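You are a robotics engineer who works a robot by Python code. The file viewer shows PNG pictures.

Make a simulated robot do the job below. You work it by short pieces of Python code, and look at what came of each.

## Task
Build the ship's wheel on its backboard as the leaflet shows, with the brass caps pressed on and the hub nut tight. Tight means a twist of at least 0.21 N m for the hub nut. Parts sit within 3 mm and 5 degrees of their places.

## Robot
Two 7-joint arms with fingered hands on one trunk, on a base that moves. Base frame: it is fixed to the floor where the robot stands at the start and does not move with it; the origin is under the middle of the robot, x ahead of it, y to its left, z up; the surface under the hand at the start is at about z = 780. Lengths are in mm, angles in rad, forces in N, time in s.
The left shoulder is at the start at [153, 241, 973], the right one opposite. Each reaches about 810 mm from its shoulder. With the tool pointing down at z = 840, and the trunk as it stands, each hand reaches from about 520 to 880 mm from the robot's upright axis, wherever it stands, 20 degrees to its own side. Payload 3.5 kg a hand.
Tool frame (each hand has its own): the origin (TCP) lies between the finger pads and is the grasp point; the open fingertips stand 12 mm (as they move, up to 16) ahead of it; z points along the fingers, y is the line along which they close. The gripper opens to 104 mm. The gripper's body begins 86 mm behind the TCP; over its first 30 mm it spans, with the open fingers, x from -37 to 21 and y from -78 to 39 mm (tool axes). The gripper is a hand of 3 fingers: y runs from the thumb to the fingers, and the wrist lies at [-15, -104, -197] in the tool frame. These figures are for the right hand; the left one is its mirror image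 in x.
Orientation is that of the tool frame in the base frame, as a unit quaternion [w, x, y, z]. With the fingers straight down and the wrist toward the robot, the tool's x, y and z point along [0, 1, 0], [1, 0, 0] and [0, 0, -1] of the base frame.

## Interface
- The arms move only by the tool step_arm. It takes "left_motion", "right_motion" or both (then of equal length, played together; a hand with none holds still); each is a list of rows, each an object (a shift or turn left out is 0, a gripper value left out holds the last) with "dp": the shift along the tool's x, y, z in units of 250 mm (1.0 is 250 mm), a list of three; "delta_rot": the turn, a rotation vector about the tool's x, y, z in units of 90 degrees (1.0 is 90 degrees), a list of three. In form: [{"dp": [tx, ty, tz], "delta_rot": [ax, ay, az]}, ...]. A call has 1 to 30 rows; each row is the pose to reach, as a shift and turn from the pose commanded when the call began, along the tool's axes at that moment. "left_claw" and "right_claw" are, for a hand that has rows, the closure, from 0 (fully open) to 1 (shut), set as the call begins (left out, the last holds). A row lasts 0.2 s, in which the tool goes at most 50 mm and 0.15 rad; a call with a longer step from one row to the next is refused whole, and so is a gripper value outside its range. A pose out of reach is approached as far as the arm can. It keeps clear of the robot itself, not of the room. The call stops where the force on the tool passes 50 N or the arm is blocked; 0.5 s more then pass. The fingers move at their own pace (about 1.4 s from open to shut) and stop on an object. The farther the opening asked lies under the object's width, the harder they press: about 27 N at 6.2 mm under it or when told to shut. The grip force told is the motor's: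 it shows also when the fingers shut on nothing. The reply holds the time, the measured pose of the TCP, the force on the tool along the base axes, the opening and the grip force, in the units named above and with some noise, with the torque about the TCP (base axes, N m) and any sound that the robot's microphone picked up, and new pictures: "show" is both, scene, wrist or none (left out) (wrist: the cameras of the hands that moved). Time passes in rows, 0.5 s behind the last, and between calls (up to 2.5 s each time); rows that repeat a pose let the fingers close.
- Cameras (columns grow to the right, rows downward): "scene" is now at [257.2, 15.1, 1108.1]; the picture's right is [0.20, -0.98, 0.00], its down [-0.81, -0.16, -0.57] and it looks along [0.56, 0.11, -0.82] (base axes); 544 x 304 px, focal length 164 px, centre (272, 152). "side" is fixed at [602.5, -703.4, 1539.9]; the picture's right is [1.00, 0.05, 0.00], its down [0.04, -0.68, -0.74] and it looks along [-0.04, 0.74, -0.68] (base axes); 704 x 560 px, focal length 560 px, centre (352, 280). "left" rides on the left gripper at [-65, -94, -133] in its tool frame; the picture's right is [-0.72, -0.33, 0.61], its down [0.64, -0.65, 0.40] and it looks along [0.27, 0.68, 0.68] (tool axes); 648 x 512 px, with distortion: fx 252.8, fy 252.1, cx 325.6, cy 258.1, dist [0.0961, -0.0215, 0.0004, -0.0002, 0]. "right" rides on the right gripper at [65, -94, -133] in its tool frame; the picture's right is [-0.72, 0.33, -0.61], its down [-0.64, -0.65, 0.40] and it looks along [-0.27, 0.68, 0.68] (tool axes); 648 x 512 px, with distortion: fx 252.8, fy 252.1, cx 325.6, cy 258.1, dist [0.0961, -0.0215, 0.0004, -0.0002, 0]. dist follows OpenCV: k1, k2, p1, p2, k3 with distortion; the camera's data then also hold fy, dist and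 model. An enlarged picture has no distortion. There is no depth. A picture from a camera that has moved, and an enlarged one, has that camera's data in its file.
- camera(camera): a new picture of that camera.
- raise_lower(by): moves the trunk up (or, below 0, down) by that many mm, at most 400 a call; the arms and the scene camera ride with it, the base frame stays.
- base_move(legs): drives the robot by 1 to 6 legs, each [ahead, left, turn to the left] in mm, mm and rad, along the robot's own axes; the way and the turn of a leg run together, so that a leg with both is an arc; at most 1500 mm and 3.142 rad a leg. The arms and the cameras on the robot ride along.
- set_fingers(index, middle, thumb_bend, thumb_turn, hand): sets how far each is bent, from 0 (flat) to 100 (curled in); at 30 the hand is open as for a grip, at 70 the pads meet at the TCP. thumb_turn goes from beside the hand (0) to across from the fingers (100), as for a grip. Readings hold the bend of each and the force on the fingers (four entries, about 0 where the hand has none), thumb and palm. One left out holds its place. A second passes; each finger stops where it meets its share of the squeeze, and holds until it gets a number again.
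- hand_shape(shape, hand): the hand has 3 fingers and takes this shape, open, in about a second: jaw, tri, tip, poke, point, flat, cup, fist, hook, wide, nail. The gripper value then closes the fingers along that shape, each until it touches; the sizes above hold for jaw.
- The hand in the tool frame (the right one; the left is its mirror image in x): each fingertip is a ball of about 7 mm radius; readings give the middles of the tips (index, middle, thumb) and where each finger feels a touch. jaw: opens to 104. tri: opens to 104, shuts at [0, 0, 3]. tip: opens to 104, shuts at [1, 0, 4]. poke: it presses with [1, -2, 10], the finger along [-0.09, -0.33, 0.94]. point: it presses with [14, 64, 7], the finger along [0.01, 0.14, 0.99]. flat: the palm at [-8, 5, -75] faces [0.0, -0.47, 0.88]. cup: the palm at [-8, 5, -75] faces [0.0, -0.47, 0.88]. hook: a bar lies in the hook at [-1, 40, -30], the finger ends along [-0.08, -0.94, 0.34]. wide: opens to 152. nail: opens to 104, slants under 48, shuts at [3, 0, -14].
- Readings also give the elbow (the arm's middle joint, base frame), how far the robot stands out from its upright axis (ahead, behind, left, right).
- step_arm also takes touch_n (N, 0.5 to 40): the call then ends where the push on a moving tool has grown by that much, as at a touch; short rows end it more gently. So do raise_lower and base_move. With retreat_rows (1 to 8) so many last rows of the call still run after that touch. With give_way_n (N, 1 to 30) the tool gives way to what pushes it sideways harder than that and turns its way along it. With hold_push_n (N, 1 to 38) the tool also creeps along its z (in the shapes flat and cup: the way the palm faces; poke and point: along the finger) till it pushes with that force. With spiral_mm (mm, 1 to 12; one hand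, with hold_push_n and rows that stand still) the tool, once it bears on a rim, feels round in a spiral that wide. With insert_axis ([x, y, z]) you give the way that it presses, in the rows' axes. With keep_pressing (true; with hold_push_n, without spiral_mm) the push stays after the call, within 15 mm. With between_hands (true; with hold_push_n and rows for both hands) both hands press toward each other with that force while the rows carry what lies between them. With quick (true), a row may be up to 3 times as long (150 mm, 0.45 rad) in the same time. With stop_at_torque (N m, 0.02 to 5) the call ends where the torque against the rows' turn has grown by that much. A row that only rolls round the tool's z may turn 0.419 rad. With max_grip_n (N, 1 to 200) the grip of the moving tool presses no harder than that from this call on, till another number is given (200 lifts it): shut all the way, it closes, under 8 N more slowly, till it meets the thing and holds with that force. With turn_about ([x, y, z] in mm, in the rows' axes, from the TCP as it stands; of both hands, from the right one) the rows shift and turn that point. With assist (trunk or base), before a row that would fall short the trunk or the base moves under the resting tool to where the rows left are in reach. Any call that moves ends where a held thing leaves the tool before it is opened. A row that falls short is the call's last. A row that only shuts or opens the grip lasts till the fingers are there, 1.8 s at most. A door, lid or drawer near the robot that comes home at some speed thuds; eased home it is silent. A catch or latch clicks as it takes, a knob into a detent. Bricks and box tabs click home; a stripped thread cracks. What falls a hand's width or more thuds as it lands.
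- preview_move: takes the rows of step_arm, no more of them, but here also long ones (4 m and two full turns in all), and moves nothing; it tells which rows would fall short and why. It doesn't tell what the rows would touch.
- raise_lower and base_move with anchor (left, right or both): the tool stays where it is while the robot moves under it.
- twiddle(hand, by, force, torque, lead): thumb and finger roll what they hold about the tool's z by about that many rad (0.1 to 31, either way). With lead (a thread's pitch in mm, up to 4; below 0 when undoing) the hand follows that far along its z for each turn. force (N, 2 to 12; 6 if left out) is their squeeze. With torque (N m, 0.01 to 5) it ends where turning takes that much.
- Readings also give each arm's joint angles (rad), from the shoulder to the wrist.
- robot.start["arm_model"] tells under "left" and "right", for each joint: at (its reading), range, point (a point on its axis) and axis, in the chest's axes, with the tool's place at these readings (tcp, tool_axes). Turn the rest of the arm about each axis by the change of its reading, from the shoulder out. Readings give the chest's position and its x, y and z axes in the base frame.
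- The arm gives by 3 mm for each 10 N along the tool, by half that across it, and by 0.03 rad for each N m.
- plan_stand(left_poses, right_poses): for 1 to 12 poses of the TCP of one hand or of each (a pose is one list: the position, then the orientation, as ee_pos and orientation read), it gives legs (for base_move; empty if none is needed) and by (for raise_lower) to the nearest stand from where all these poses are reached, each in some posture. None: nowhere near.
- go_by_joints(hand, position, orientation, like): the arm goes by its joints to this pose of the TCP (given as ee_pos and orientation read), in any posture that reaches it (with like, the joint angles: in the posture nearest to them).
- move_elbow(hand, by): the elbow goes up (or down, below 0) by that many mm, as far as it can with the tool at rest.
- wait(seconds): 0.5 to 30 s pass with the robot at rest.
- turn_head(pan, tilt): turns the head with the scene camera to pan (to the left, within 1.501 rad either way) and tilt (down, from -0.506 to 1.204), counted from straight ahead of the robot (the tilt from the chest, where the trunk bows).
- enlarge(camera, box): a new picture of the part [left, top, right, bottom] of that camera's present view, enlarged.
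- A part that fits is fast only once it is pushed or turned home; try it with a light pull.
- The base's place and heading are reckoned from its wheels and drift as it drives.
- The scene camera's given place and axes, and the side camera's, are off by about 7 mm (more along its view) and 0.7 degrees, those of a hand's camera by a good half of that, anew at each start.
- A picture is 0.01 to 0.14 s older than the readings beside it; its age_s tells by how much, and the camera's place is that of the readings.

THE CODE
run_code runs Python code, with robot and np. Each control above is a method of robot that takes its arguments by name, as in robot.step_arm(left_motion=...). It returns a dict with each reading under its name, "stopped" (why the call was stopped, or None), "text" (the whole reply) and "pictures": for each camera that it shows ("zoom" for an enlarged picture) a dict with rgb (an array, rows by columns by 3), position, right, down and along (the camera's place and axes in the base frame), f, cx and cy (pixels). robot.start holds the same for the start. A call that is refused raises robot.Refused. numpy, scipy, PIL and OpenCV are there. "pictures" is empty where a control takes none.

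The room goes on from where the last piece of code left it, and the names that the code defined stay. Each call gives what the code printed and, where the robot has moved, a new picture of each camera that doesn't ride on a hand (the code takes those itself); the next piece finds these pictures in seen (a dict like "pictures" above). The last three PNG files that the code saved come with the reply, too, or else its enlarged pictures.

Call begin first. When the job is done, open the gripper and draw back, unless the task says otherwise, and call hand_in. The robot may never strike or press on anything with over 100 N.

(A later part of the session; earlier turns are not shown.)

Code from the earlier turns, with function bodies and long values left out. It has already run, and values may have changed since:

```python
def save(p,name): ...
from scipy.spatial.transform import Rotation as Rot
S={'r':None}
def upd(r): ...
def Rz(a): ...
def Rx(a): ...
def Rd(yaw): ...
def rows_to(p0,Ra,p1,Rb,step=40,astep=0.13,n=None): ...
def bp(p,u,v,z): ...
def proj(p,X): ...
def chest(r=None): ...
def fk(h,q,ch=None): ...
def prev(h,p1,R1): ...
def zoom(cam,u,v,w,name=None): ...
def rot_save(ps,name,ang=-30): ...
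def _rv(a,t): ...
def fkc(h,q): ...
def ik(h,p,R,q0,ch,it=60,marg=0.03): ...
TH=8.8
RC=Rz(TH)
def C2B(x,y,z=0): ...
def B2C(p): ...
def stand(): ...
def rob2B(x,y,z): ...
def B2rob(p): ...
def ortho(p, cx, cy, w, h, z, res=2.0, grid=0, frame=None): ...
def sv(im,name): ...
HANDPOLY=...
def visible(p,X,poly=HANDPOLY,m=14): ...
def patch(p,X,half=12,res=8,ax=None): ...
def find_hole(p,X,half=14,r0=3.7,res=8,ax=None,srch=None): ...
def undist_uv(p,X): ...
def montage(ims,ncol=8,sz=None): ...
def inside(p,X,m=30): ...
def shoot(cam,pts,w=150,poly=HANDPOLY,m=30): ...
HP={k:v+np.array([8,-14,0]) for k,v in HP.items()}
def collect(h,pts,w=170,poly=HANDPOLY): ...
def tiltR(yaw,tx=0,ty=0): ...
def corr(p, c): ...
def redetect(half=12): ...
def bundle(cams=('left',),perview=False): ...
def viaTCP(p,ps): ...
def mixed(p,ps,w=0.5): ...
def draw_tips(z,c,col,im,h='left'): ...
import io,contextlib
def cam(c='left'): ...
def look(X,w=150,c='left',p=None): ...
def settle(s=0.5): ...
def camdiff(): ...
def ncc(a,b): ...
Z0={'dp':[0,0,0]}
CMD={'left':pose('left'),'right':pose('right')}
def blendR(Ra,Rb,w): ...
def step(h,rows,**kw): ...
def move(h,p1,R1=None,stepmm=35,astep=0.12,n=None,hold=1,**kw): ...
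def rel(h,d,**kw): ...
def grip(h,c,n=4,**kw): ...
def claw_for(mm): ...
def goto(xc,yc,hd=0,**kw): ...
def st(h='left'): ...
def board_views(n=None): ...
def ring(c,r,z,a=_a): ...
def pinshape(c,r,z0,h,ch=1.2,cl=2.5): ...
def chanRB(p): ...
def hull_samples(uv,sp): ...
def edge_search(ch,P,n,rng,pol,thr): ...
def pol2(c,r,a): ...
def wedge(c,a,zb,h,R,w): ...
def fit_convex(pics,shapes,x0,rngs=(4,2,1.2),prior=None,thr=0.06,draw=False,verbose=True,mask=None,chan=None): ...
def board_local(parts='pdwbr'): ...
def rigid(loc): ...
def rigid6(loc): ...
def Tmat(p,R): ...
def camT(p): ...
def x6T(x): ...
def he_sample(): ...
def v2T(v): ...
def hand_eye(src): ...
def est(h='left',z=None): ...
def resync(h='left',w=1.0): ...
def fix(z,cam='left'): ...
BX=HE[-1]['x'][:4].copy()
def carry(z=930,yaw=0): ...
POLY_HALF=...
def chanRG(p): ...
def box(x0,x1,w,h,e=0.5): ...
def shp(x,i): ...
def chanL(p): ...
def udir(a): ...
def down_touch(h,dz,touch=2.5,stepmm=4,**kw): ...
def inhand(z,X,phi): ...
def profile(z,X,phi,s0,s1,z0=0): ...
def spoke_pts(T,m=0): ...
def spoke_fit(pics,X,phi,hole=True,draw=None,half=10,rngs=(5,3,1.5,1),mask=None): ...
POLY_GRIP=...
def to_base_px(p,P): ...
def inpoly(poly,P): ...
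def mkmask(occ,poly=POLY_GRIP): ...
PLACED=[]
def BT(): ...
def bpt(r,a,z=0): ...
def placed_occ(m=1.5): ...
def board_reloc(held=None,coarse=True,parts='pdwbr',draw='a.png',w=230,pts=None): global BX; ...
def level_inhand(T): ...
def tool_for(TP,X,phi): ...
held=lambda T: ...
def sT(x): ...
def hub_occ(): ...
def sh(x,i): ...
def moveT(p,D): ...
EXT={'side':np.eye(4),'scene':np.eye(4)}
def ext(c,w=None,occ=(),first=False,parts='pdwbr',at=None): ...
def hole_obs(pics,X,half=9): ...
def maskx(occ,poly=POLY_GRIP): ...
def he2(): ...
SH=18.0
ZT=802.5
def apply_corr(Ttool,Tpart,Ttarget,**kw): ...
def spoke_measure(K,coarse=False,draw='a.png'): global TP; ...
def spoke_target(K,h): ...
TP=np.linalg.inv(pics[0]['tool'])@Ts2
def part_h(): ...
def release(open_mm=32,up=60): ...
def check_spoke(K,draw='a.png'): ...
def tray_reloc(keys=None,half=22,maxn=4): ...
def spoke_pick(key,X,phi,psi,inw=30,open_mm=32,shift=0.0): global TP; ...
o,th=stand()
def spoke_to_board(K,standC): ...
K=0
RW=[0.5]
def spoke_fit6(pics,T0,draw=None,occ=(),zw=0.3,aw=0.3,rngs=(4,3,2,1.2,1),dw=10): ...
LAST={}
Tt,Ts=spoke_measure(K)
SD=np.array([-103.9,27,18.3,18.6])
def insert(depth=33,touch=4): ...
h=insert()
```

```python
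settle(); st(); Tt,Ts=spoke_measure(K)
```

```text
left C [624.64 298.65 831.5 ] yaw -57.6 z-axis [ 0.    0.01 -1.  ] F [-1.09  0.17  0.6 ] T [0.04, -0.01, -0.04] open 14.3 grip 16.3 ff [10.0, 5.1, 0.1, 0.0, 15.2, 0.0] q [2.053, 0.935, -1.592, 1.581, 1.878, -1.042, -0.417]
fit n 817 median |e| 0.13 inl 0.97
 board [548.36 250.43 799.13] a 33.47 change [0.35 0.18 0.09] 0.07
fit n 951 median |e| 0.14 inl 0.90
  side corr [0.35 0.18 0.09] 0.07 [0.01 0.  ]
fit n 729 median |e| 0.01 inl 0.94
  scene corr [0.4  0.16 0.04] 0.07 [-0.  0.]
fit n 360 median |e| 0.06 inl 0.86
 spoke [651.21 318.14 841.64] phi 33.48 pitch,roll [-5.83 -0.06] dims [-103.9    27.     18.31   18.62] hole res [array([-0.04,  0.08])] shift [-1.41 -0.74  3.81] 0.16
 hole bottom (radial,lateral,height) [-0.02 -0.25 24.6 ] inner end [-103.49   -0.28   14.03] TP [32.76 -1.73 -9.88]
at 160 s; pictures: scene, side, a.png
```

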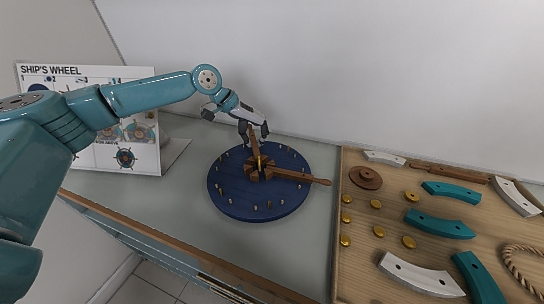

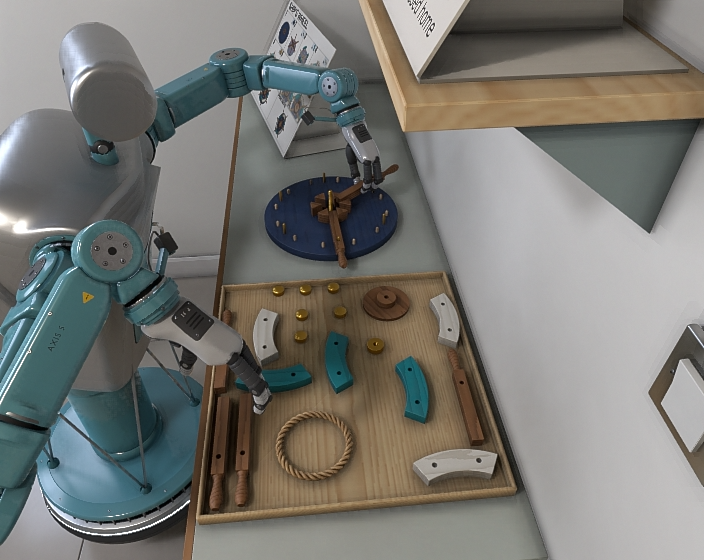

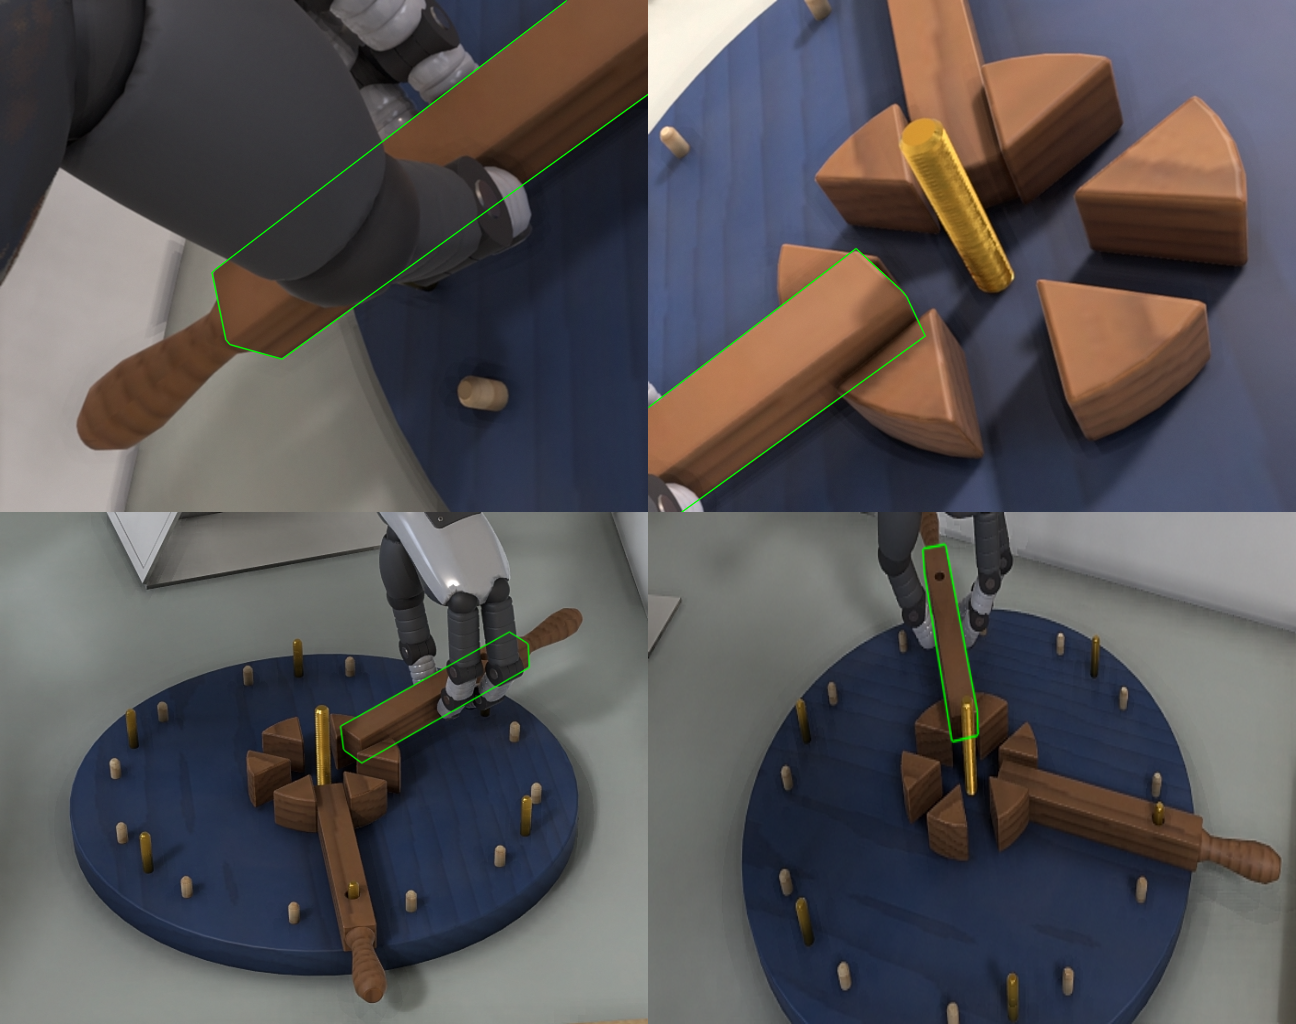

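```python
r=rel('left',[0,0,6],stepmm=3,hold=0)
Tt2=Tt.copy();Ts2=Ts.copy();Tt2[2,3]+=6;Ts2[2,3]+=6
r=apply_corr(Tt2,Ts2,spoke_target(K,30),hold=2,n=4); settle(); st()
Tt,Ts=spoke_measure(K)
zz=fix(zoom('side',*proj(moveT(robot.camera(camera='side')['pictures']['side'],EXT['side']),bpt(125,BX[2]+K,25))[0],60),'side'); save(zz,'b.png')
```

```text
left C [625.41 299.04 839.6 ] yaw -57.5 z-axis [-0.07 -0.05 -1.  ] F [-0.4  -0.65 -0.6 ] T [0.0, 0.0, -0.01] open 14.3 grip 15.8 ff [10.0, 4.7, 0.0, 0.1, 14.6, 0.1] q [2.037, 0.904, -1.555, 1.478, 1.983, -1.117, -0.466]
fit n 845 median |e| 0.12 inl 0.98
 board [548.08 250.28 799.73] a 33.49 change [-0.28 -0.15  0.6 ] 0.02
fit n 977 median |e| 0.13 inl 0.89
  side corr [-0.28 -0.23  0.66] 0.02 [0. 0.]
fit n 747 median |e| 0.01 inl 0.96
  scene corr [-0.34 -0.17  0.66] 0.02 [0.   0.01]
fit n 444 median |e| 0.04 inl 0.94
 spoke [653.96 317.94 844.76] phi 31.68 pitch,roll [ 3.2  -0.04] dims [-103.9    27.     18.29   18.6 ] hole res [array([-0.01,  0.06])] shift [ 1.45 -0.55 -2.17] -1.82
 hole bottom (radial,lateral,height) [-0.37 -1.97 27.06] inner end [-104.16    1.31   32.86] TP [33.88 -0.49 -7.8 ]
at 163 s; pictures: scene, side, a.png, b.png
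```

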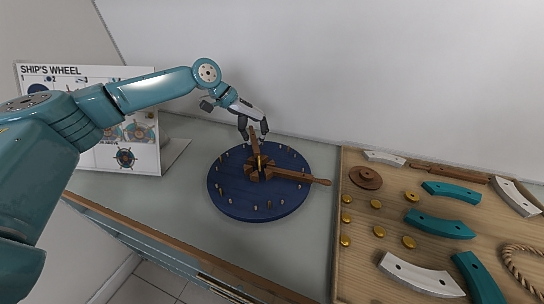

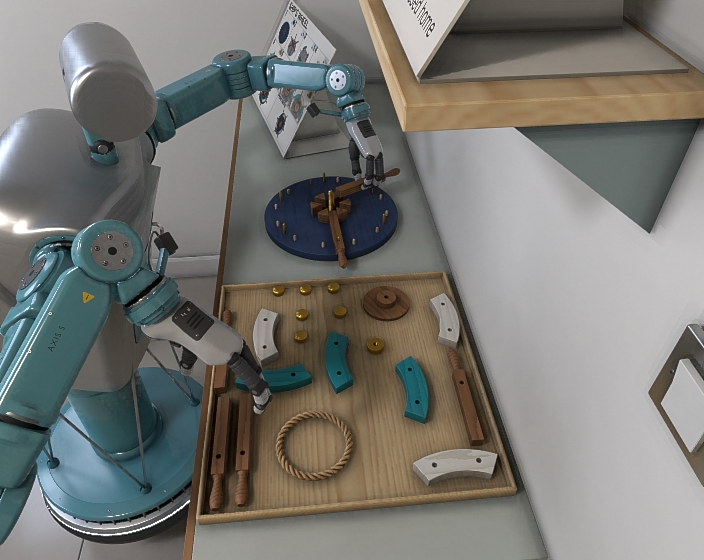

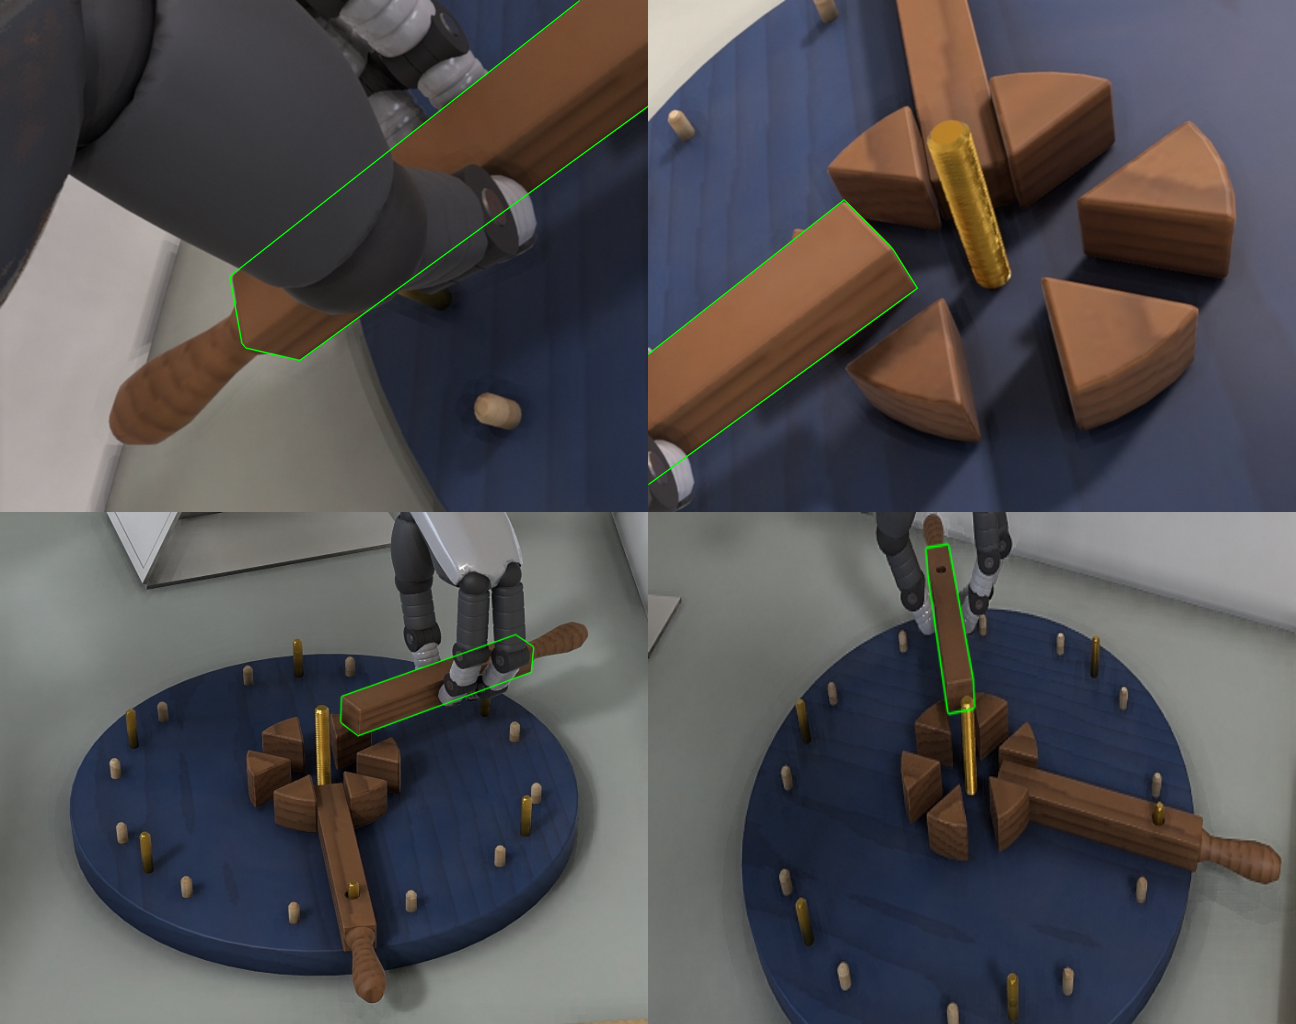

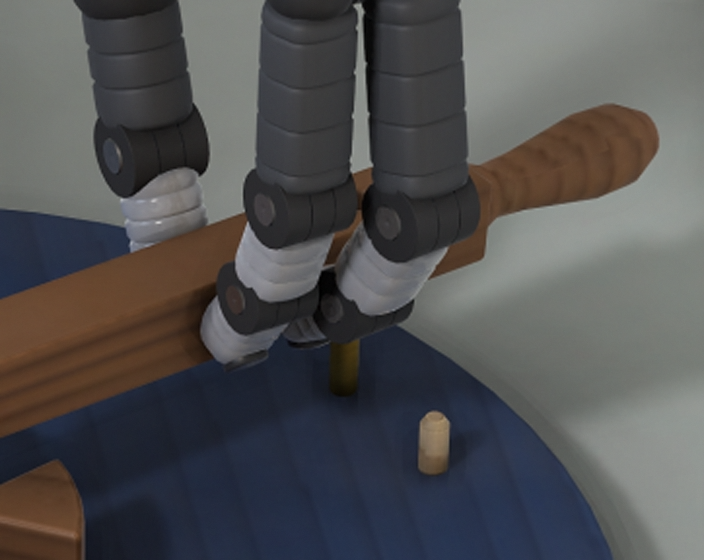

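```python
SD=np.array([-104.1,27.1,18.3,18.5])
r=apply_corr(Tt,Ts,spoke_target(K,27.5),hold=2,n=3); settle(); st()
Tt,Ts=spoke_measure(K)
```

```text
left C [624.79 300.25 837.7 ] yaw -55.7 z-axis [-0.03 -0.02 -1.  ] F [-0.46  0.27 -0.4 ] T [0.03, -0.01, -0.01] open 14.3 grip 16.0 ff [10.1, 4.6, 0.0, 0.0, 14.6, 0.0] q [2.049, 0.934, -1.569, 1.553, 1.908, -1.068, -0.398]
fit n 794 median |e| 0.13 inl 0.97
 board [548.13 249.89 799.23] a 33.44 change [ 0.06 -0.39 -0.5 ] -0.05
fit n 980 median |e| 0.13 inl 0.90
  side corr [ 0.06 -0.34 -0.55] -0.04 [-0. -0.]
fit n 749 median |e| 0.01 inl 0.95
  scene corr [ 0.02 -0.4  -0.57] -0.05 [-0.01 -0.  ]
fit n 432 median |e| 0.09 inl 0.88
 spoke [652.56 320.17 844.53] phi 33.38 pitch,roll [0.33 0.01] dims [-104.09   27.1    18.32   18.52] hole res [array([ 0.01, -0.09])] shift [ 0.13 -0.11 -0.19] -0.13
 hole bottom (radial,lateral,height) [ 0.76  1.1  27.3 ] inner end [-103.23    1.2    27.9 ] TP [33.93 -0.32 -7.62]
at 165 s; pictures: scene, side, a.png
```

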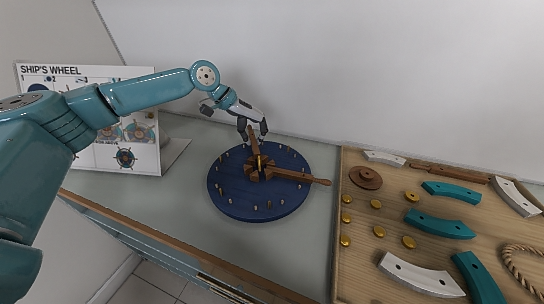

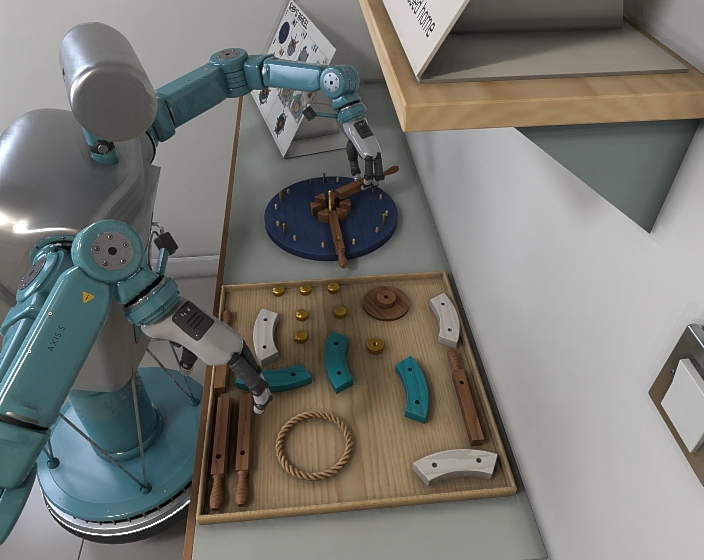

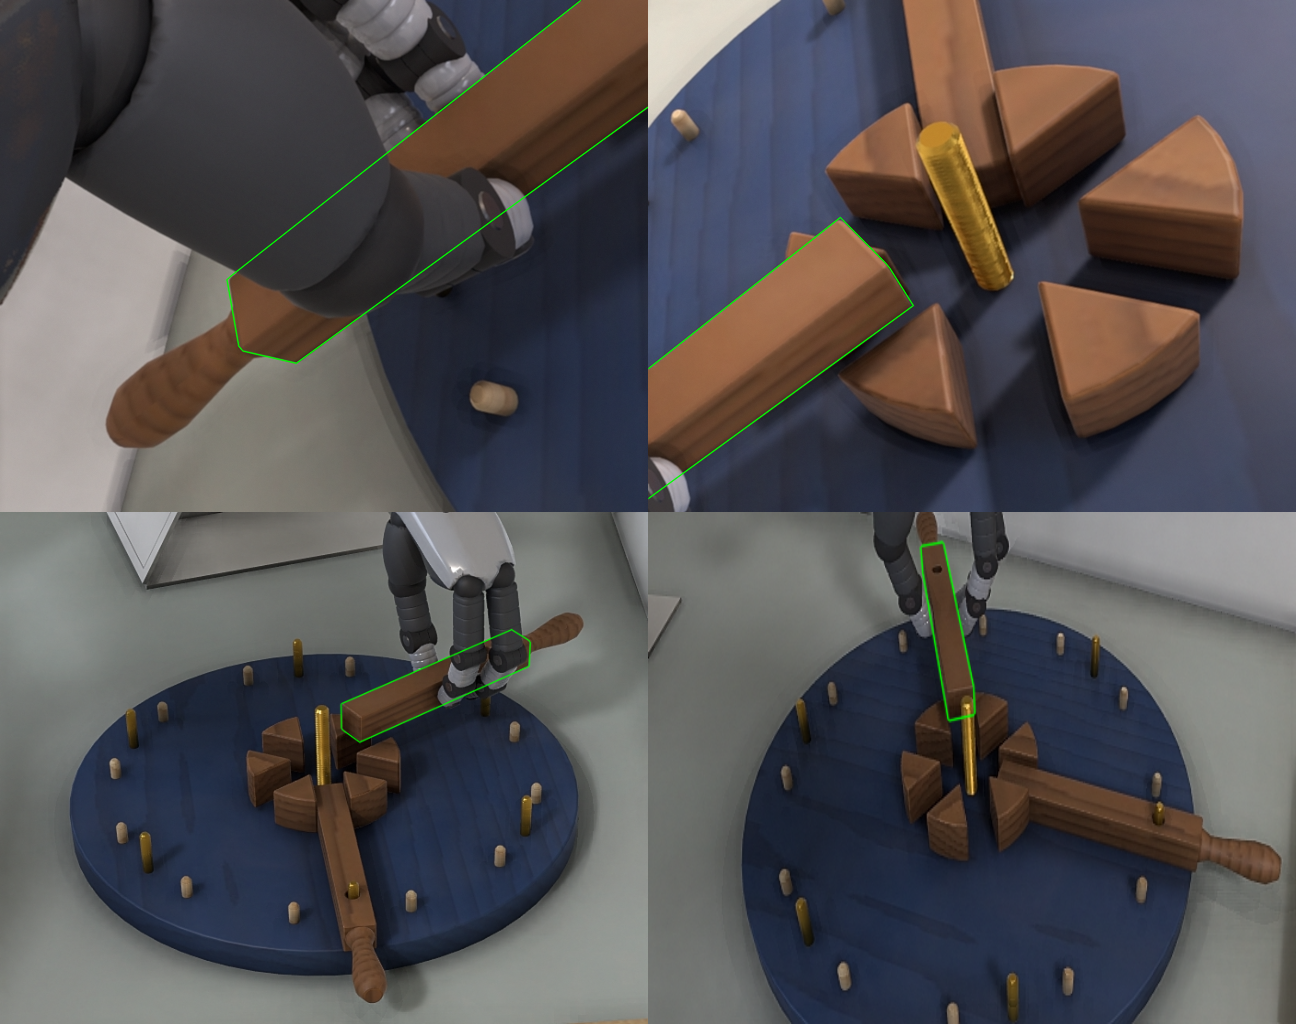

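```python
def quiet(f,*a,**k):
    with contextlib.redirect_stdout(io.StringIO()): return f(*a,**k)
def quick_board(parts='pdwbr',n=2):
    global BX
    p=cam(); occ=[held(p['tool'])] if held else []
    cand=[bpt(0,0,10)]+[bpt(125,BX[2]+60*k,5) for k in range(6)]
    cand=[X for X in cand if visible(p,X,POLY_GRIP,25)]; cand=sorted(cand,key=lambda X:np.linalg.norm(X-p['position']))[:n]
    pics=[look(X,260,p=p) for X in cand]
    x,_=fit_convex(pics,rigid(board_local(parts)),BX,rngs=(2.5,1.5,1),mask=mkmask(occ+placed_occ()),verbose=False,prior=lambda y:np.r_[(y[3]-BX[3])*1])
    BX=x; return p['tool']
def servo(target,tol=0.3,it=5,n=3,gain=0.8,pts=([0,0,-18,1],[-100,0,-18,1]),parts='pdwbr'):
    for i in range(it+1):
        Tt=quick_board(parts,n); Tp=Tt@TP; Tg=target(); L=np.linalg.inv(Tg)@Tp
        e=np.array([(L@q-q)[:3] for q in np.array(pts,float)]); print('  err',e.ravel())
        if np.abs(e[:,:2]).max()<tol and np.abs(e[:,2]).max()<1.0: return True
        if i==it: return False
        D=np.linalg.inv(L); Dg=Tmat(D[:3,3]*gain,Rot.from_rotvec(gain*Rot.from_matrix(D[:3,:3]).as_rotvec()).as_matrix())
        apply_corr(Tt,Tp,Tp@Dg,hold=1); settle()
servo(lambda:spoke_target(K,27))
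for i in range(3):
    r=rel('left',[0,0,-1.5],hold=1); settle(); Tt=quick_board(n=3); L=np.linalg.inv(spoke_target(K,0))@Tt@TP
    print((L@[0,0,-18,1])[:3]+[0,0,18],(L@[-100,0,-18,1])[:3]+[100,0,18],B2C(S['r']['left_wrist_force']),S['r']['left_torque'])
Tt,Ts=spoke_measure(K)
```

```text
err [0.79 1.07 0.29 0.79 1.19 0.86]
  err [ 0.56 -0.01  0.12  0.56  0.13  0.71]
  err [ 0.9   0.18  0.37  0.9   0.33 -0.08]
  err [-0.45  0.   -0.24 -0.45  0.15 -0.48]
  err [-0.49 -0.   -0.3  -0.49  0.15 -0.54]
  err [ 0.15 -0.   -0.85  0.15 -0.7  -0.17]
[ 0.2   0.04 24.88] [ 0.21 -0.66 25.65] [ 0.2  -0.03 -1.5 ] [-0.04, 0.01, -0.03]
[ 0.07  0.04 24.27] [ 0.08 -0.65 24.82] [-0.74 -0.19  0.8 ] [-0.03, 0.01, -0.03]
[-0.09  0.12 21.99] [-0.09 -0.55 22.68] [-0.61 -0.01 -0.4 ] [-0.04, -0.02, -0.02]
fit n 716 median |e| 0.13 inl 0.97
 board [547.66 250.48 799.37] a 33.44 change [ 0.02 -0.04 -0.07] -0.01
fit n 956 median |e| 0.13 inl 0.90
  side corr [-0.48  0.49  0.23] -0.0 [ 0.01 -0.  ]
fit n 733 median |e| 0.01 inl 0.96
  scene corr [-0.42  0.65  0.25] -0.01 [-0.   -0.01]
fit n 407 median |e| 0.04 inl 0.86
 spoke [651.38 319.73 839.28] phi 34.15 pitch,roll [ 0.14 -0.07] dims [-104.1    27.1    18.29   18.5 ] hole res [array([-0.09,  0.09])] shift [-0.53  0.2  -0.16] 0.31
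 hole bottom (radial,lateral,height) [-0.34  0.61 21.9 ] inner end [-104.33   -0.67   22.16] TP [33.62 -0.79 -7.45]
at 173 s; pictures: scene, side, a.png
```

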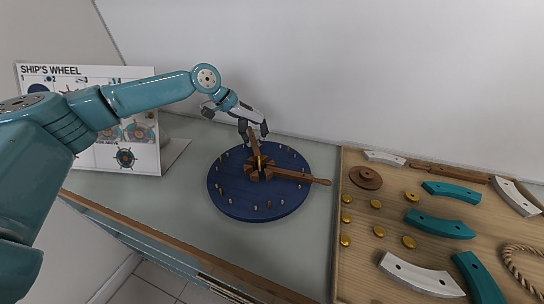

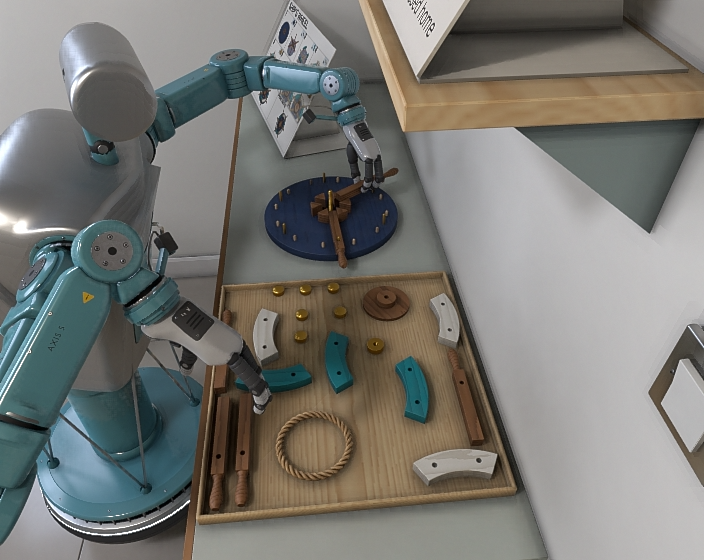

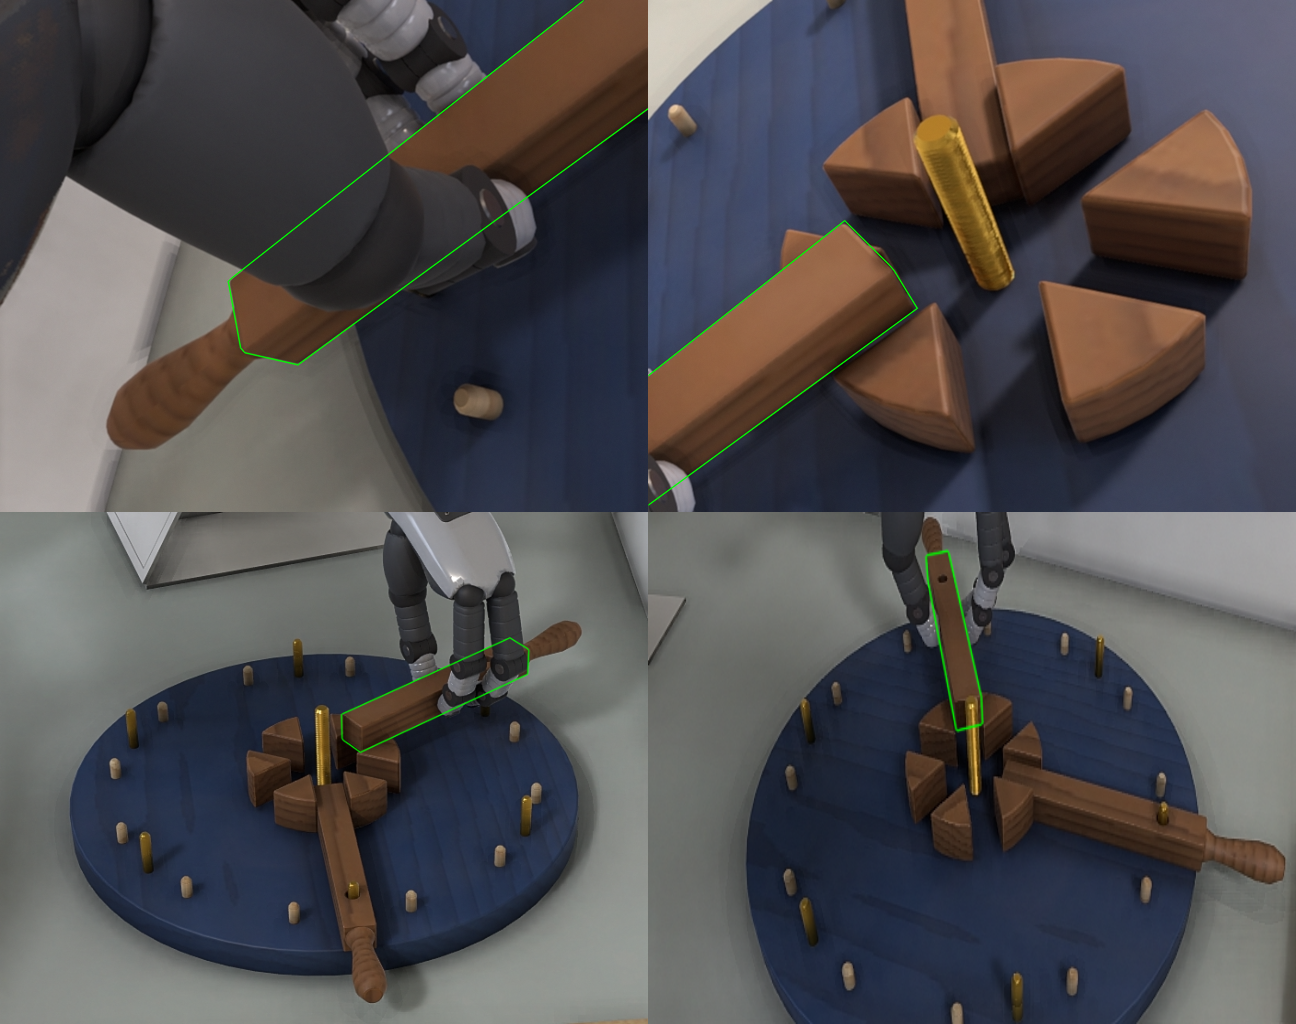

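```python
h=insert(25)
if h<1.5:
    release(); PLACED.append(('spoke',K)); settle(); save(look(bpt(80,BX[2]+K,10),300),'a.png')
else: Tt,Ts=spoke_measure(K)
```

```text
STOPPED: stopped in row 13 (left hand): the force on the tool changed by as much as was asked; the commanded pose now lies on the row's line, as far along as the tool got
left C [624.34 299.31 811.  ] yaw -55.3 z-axis [-0.03 -0.02 -1.  ] F [-0.04  0.41  1.3 ] T [0.02, 0.01, 0.02] open 12.7 grip 16.1 ff [10.1, 4.6, 0.0, 0.0, 15.0, 0.1] q [1.991, 0.941, -1.574, 1.571, 1.871, -1.014, -0.393]
bottom above board -0.10661715582830311
at 181 s; pictures: scene, side, a.png
```

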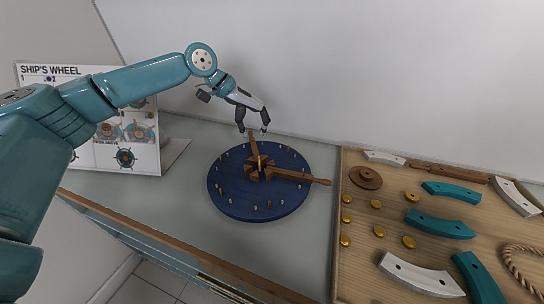

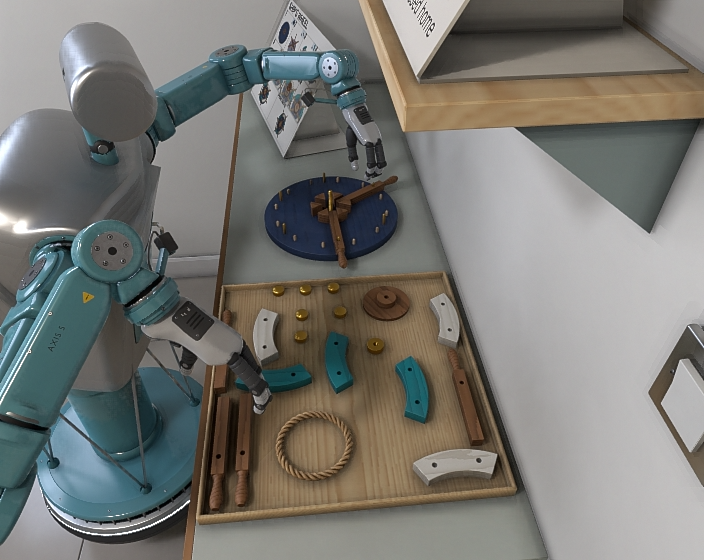

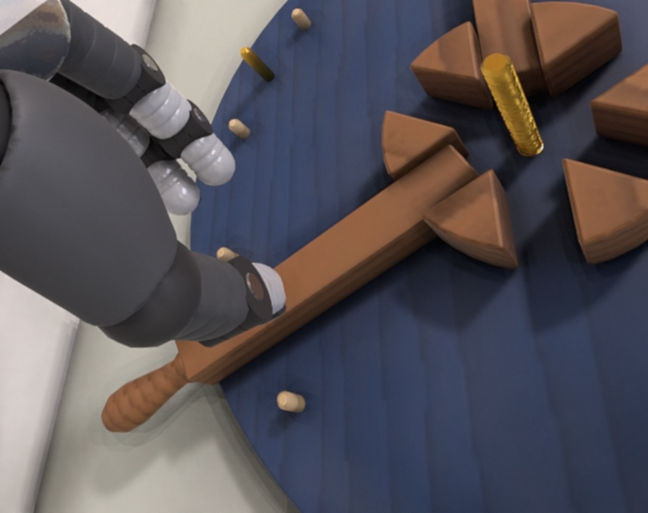

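```python
held=None
carry(910); grip('left',0.0,n=5); print(S['r']['left_fingertips'])
goto(-200,-430)
upd(robot.turn_head(pan=0.15,tilt=0.75))
r=move('left',C2B(330,-290,870),tiltR(0)); settle(); st()
POLY_HALF0=POLY_HALF; POLY_HALF=HANDPOLY
tray_reloc(); POLY_HALF=POLY_HALF0
z=look(C2B(355,-340,800),300); save(z,'a.png'); sv(ortho(z,370,-330,260,140,ZT,4,10),'b.png')
```

```text
[[-6.0, 55.8, 3.6], [11.0, 58.2, 4.4], [-0.2, -59.7, 1.8]]
stand C [-197.29 -450.82] 0.14
left C [ 331.32 -290.1   868.6 ] yaw -0.6 z-axis [ 0.  0. -1.] F [-0.23 -0.17 -1.  ] T [0.01, 0.01, -0.01] open 98.4 grip 0.0 ff [0.1, 0.1, 0.0, 0.1, 0.1, 0.0] q [2.318, 0.846, -1.67, 2.285, 1.237, -1.461, 1.457]
  S3 [6.19 1.97] 3.74 0.97 0.04
  S4 [6.84 2.9 ] 3.75 0.91 0.03
  S2 [6.15 0.57] 3.61 0.82 0.09
  W3a [6.07 1.27] 3.81 0.93 0.14
reloc [6.31 1.6  0.  ] turn 0.07 res 1.33
at 195 s; pictures: scene, side, a.png, b.png
```

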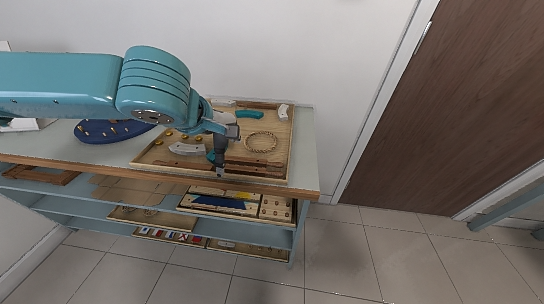

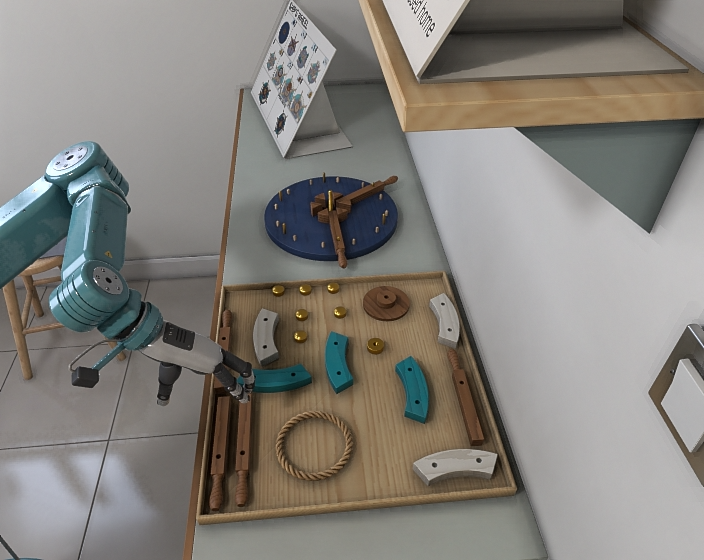

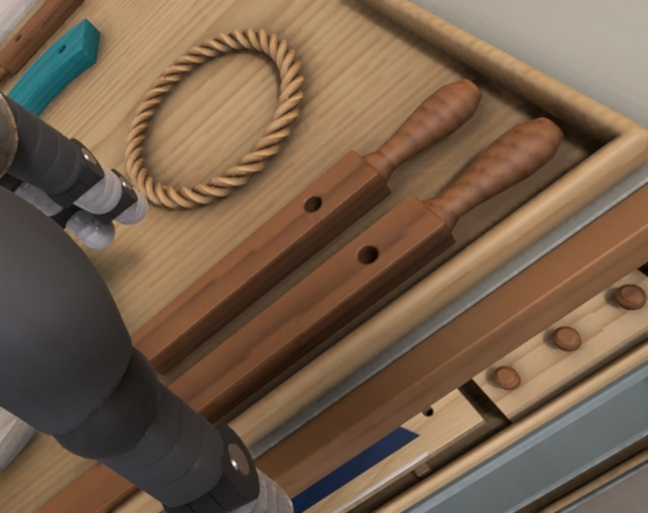

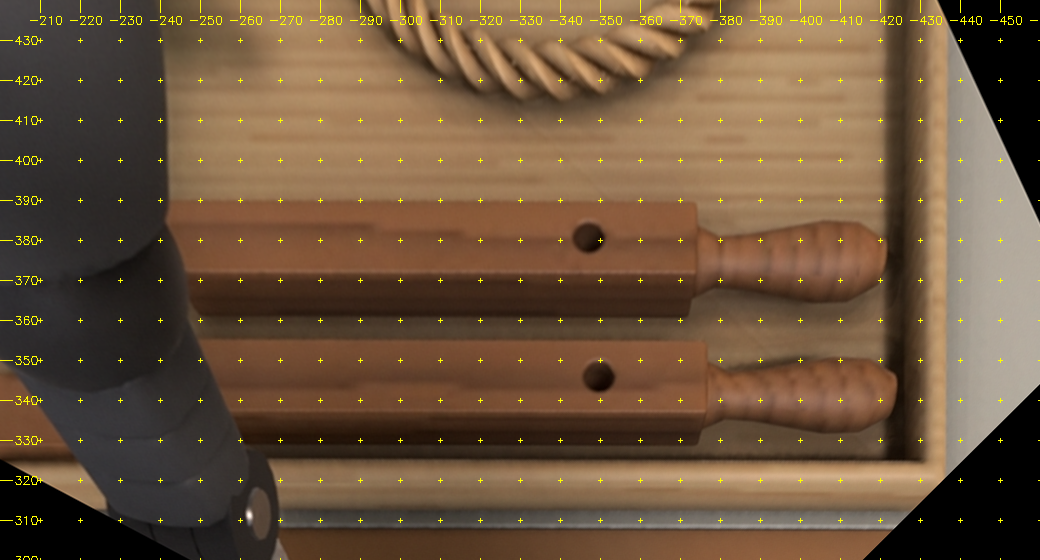

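```python
def tipmid():
    t=np.array(S['r']['left_fingertips']); return (t[0]+t[1])/2
def drag(Xpress,psi,d,push=3,ztop=None,tilt=0):
    R=Rd(psi)@Rx(tilt); t=tipmid(); ztop=ztop or ZT+1
    P=np.array([Xpress[0],Xpress[1],ztop+7+10])-R@t
    move('left',P+[0,0,15],R); move('left',P,R,hold=2)
    r=down_touch('left',18,touch=1.5,stepmm=3); st(); print(' touch',r.get('left_touch'),S['r']['left_fingertips'])
    c,C=CMD['left']; n=int(np.ceil(np.linalg.norm(d)/2.0))
    rows=[Z0]*4+rows_to(c,C,c+d,C,n=n); rows+=[rows[-1]]
    r=step('left',rows,hold_push_n=push,insert_axis=(C.T@[0,0,-1]).tolist()) if tilt else step('left',rows,hold_push_n=push)
    st(); print(' touch',r.get('left_touch'),S['r']['left_fingertips'])
    rel('left',[0,0,15],stepmm=8,hold=0); rel('left',[0,0,35]); settle()
z=look(HP['S4']+RC@[0,20,0],250)
X,phi=spoke_fit([z],HP['S4'],TH-90,mask=mkmask([],HANDPOLY))
drag(X-35*udir(phi),phi+90,RC@[13,-2,0])
z=look(C2B(365,-340,800),300); sv(ortho(z,370,-330,260,140,ZT,4,10),'b.png')
```

```text
fit n 161 median |e| 0.03 inl 0.99
spoke [ 380.94 -347.3   802.5 ] phi -90.21 w 18.38 hole-outline [-0.49  0.2 ]
STOPPED: stopped in row 4 (left hand): the force on the tool changed by as much as was asked; the commanded pose now lies on the row's line, as far along as the tool got
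left C [ 326.33 -316.45  816.4 ] yaw -0.2 z-axis [-0.   -0.01 -1.  ] F [-0.73  0.52  0.9 ] T [0.0, -0.02, -0.01] open 98.4 grip 0.1 ff [0.0, 0.5, 0.1, 0.1, 0.0, 0.0] q [2.239, 0.759, -1.754, 2.327, 1.091, -1.442, 1.621]
 touch [None, [10.4, 61.5, 11.7], None] [[-6.0, 55.8, 3.6], [11.1, 59.2, 5.1], [-0.8, -59.1, 2.0]]
left C [ 337.91 -316.82  809.4 ] yaw -0.2 z-axis [-0.   -0.01 -1.  ] F [-0.05 -0.3  -0.5 ] T [-0.03, -0.05, -0.01] open 101.2 grip 0.1 ff [0.1, 0.0, 0.1, 0.0, 0.1, 0.1] q [2.217, 0.745, -1.759, 2.278, 1.072, -1.421, 1.595]
 touch None [[-5.5, 58.4, 1.3], [11.1, 59.2, 5.1], [0.2, -60.0, 1.5]]
at 203 s; pictures: scene, side, b.png
```

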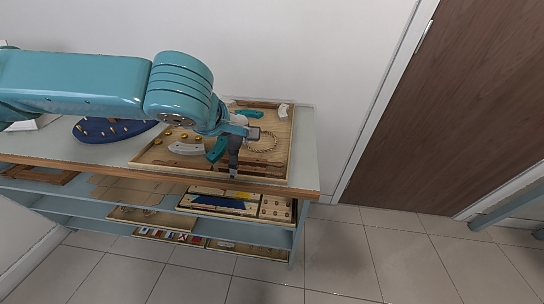

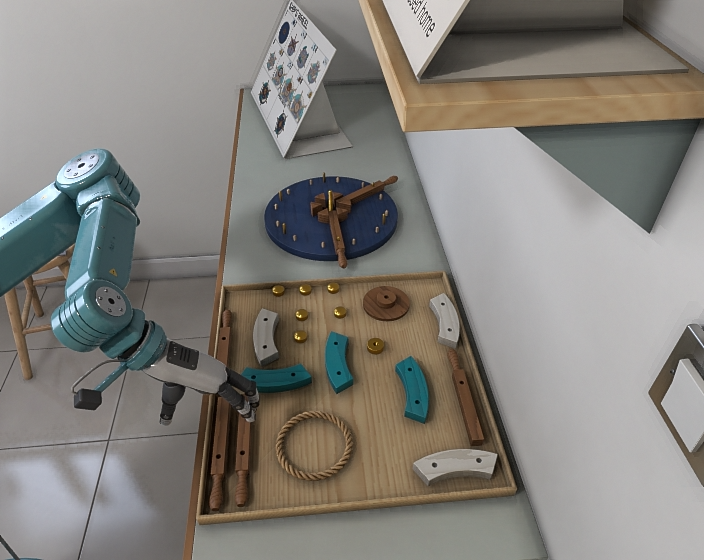

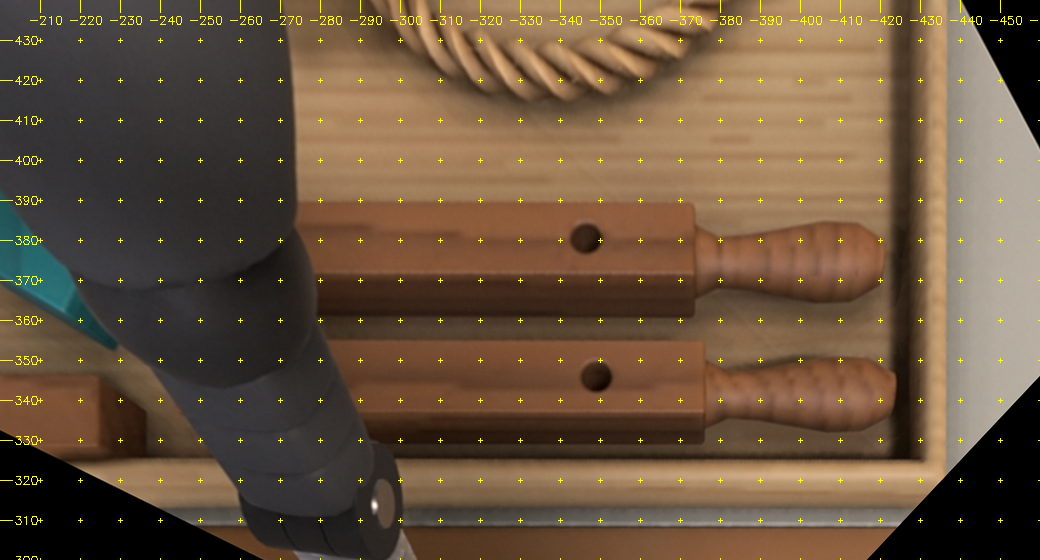

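```python
move('left',C2B(290,-312,880),tiltR(0))
r=upd(robot.hand_shape(shape='flat',hand='left')); settle(); print(S['r']['left_fingertips'],S['r']['left_bend'])
save(cam(),'a.png'); save(zoom('side',200,380,180),'b.png')
print(prev('left',C2B(230,-312,795),tiltR(0)))
```

```text
[[-12.2, 96.1, -23.9], [10.7, 106.1, -19.9], [-40.3, 55.8, -47.4]] [0.0, 0.0, 70.0, 0.0]
left hand would fall short: row 2, 3 (row 2: joint 4 at its end (1 is at the shoulder); short by 28.0 mm and 0.0 rad; the last pose is in reach with the trunk moved by 100.0 mm; with assist the robot looks for a place from which the rows are in reach)
left fingertips at the last pose, as now bent (base frame): [[372.0, -270.0, 819.0], [378.0, -246.0, 815.0], [337.0, -304.0, 842.0]]
at 206 s; pictures: scene, side, a.png, b.png
```

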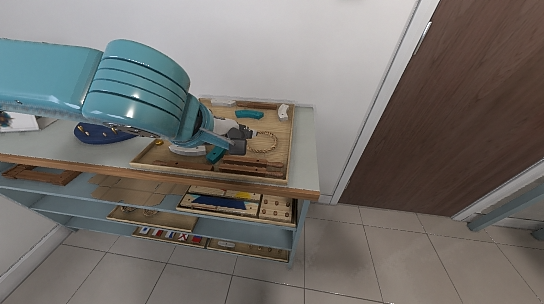

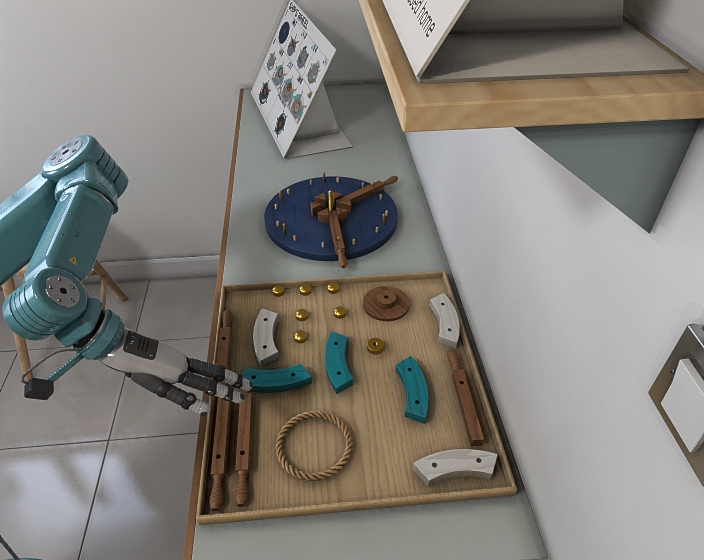

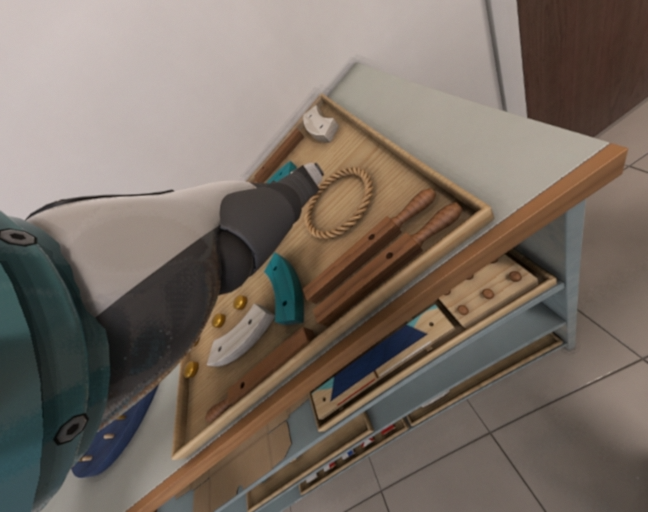

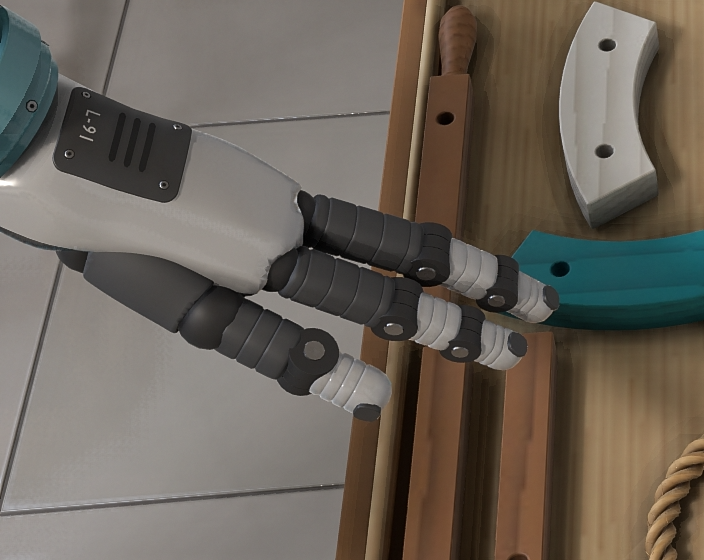

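```python
def drag(Xpress,psi,d,tilt=10,dz=1.5,ztop=None,fi=1):
    R=Rd(psi)@Rx(tilt); t=np.array(S['r']['left_fingertips'][fi]); ztop=ztop or ZT+1
    P=np.array([Xpress[0],Xpress[1],ztop+7+9])-R@t
    move('left',P+[0,0,15],R); move('left',P,R,hold=2)
    r=down_touch('left',17,touch=1.5,stepmm=3); 
    if not r['stopped']: print('no touch'); 
    rel('left',[0,0,-dz],hold=2); r=S['r']; print(' touch',r.get('left_touch'),r['left_fingertips'][fi],r['left_finger forces'],B2C(r['left_wrist_force']),'tip',B2C(est()[0]+est()[1]@r['left_fingertips'][fi]))
    c,C=CMD['left']; n=int(np.ceil(np.linalg.norm(d)/2.0))
    rows=rows_to(c,C,c+d,C,n=n); rows+=[rows[-1]]
    r=step('left',rows,touch_n=10); print(' touch',r.get('left_touch'),r['left_fingertips'][fi],r['left_finger forces'],B2C(r['left_wrist_force']))
    rel('left',[0,0,15],stepmm=8,hold=0); rel('left',[0,0,35]); settle()
print((Rd(0)@Rx(10))[:,2])
goto(-260,-450)
r=move('left',C2B(290,-312,860),tiltR(0)@Rx(10)); settle(); st()
POLY_FLAT=np.array([(0,200),(90,180),(250,172),(320,152),(335,185),(270,280),(215,318),(110,430),(70,490),(0,512)],np.float32)
POLY_HALF=POLY_FLAT; tray_reloc(); 
z=look(HP['S4']+RC@[0,20,0],250)
X,phi=spoke_fit([z],HP['S4'],TH-90,mask=mkmask([],POLY_FLAT))
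drag(X-36*udir(phi),phi+90,RC@[13,-2,0])
z=look(C2B(365,-320,800),300); sv(ortho(z,370,-330,260,140,ZT,4,10),'b.png')
```

```text
[-0.17  0.   -0.98]
stand C [-256.25 -444.02] -0.09
left C [ 288.49 -313.12  859.2 ] yaw -0.1 z-axis [-0.17 -0.   -0.99] F [-0.41 -0.04 -0.8 ] T [-0.01, -0.01, 0.01] open 0.0 grip 0.1 ff [0.0, 0.1, 0.1, 0.0, 0.0, 0.0] q [2.264, 0.71, -1.648, 2.046, 1.389, -1.47, 1.349]
  S3 [0.14 0.17] 3.75 0.9 0.03
  S4 [0.62 1.06] 3.76 0.79 0.03
  S2 [ 0.64 -1.23] 3.57 0.81 0.08
  W2b [1.07 0.  ] 3.8 0.6 0.15
reloc [0.64 0.08 0.  ] turn -0.0 res 1.3
fit n 200 median |e| 0.02 inl 0.98
spoke [ 381.34 -347.43  802.5 ] phi -90.32 w 18.64 hole-outline [-0.58  0.09]
STOPPED: stopped in row 6 (left hand): the force on the tool changed by as much as was asked; the commanded pose now lies on the row's line, as far along as the tool got
 touch [None, [11.3, 107.9, -15.2], None] [10.8, 106.7, -20.8] [0.0, 2.4, 0.1, 0.0, 0.1, 0.0] [0.31 0.05 2.3 ] tip [ 379.8  -311.89  809.59]
 touch [None, [10.5, 104.8, -13.9], None] [11.3, 105.9, -19.0] [0.0, 2.3, 0.0, 0.0, 0.0, 0.1] [0.11 0.69 2.5 ]
at 217 s; pictures: scene, side, b.png
```

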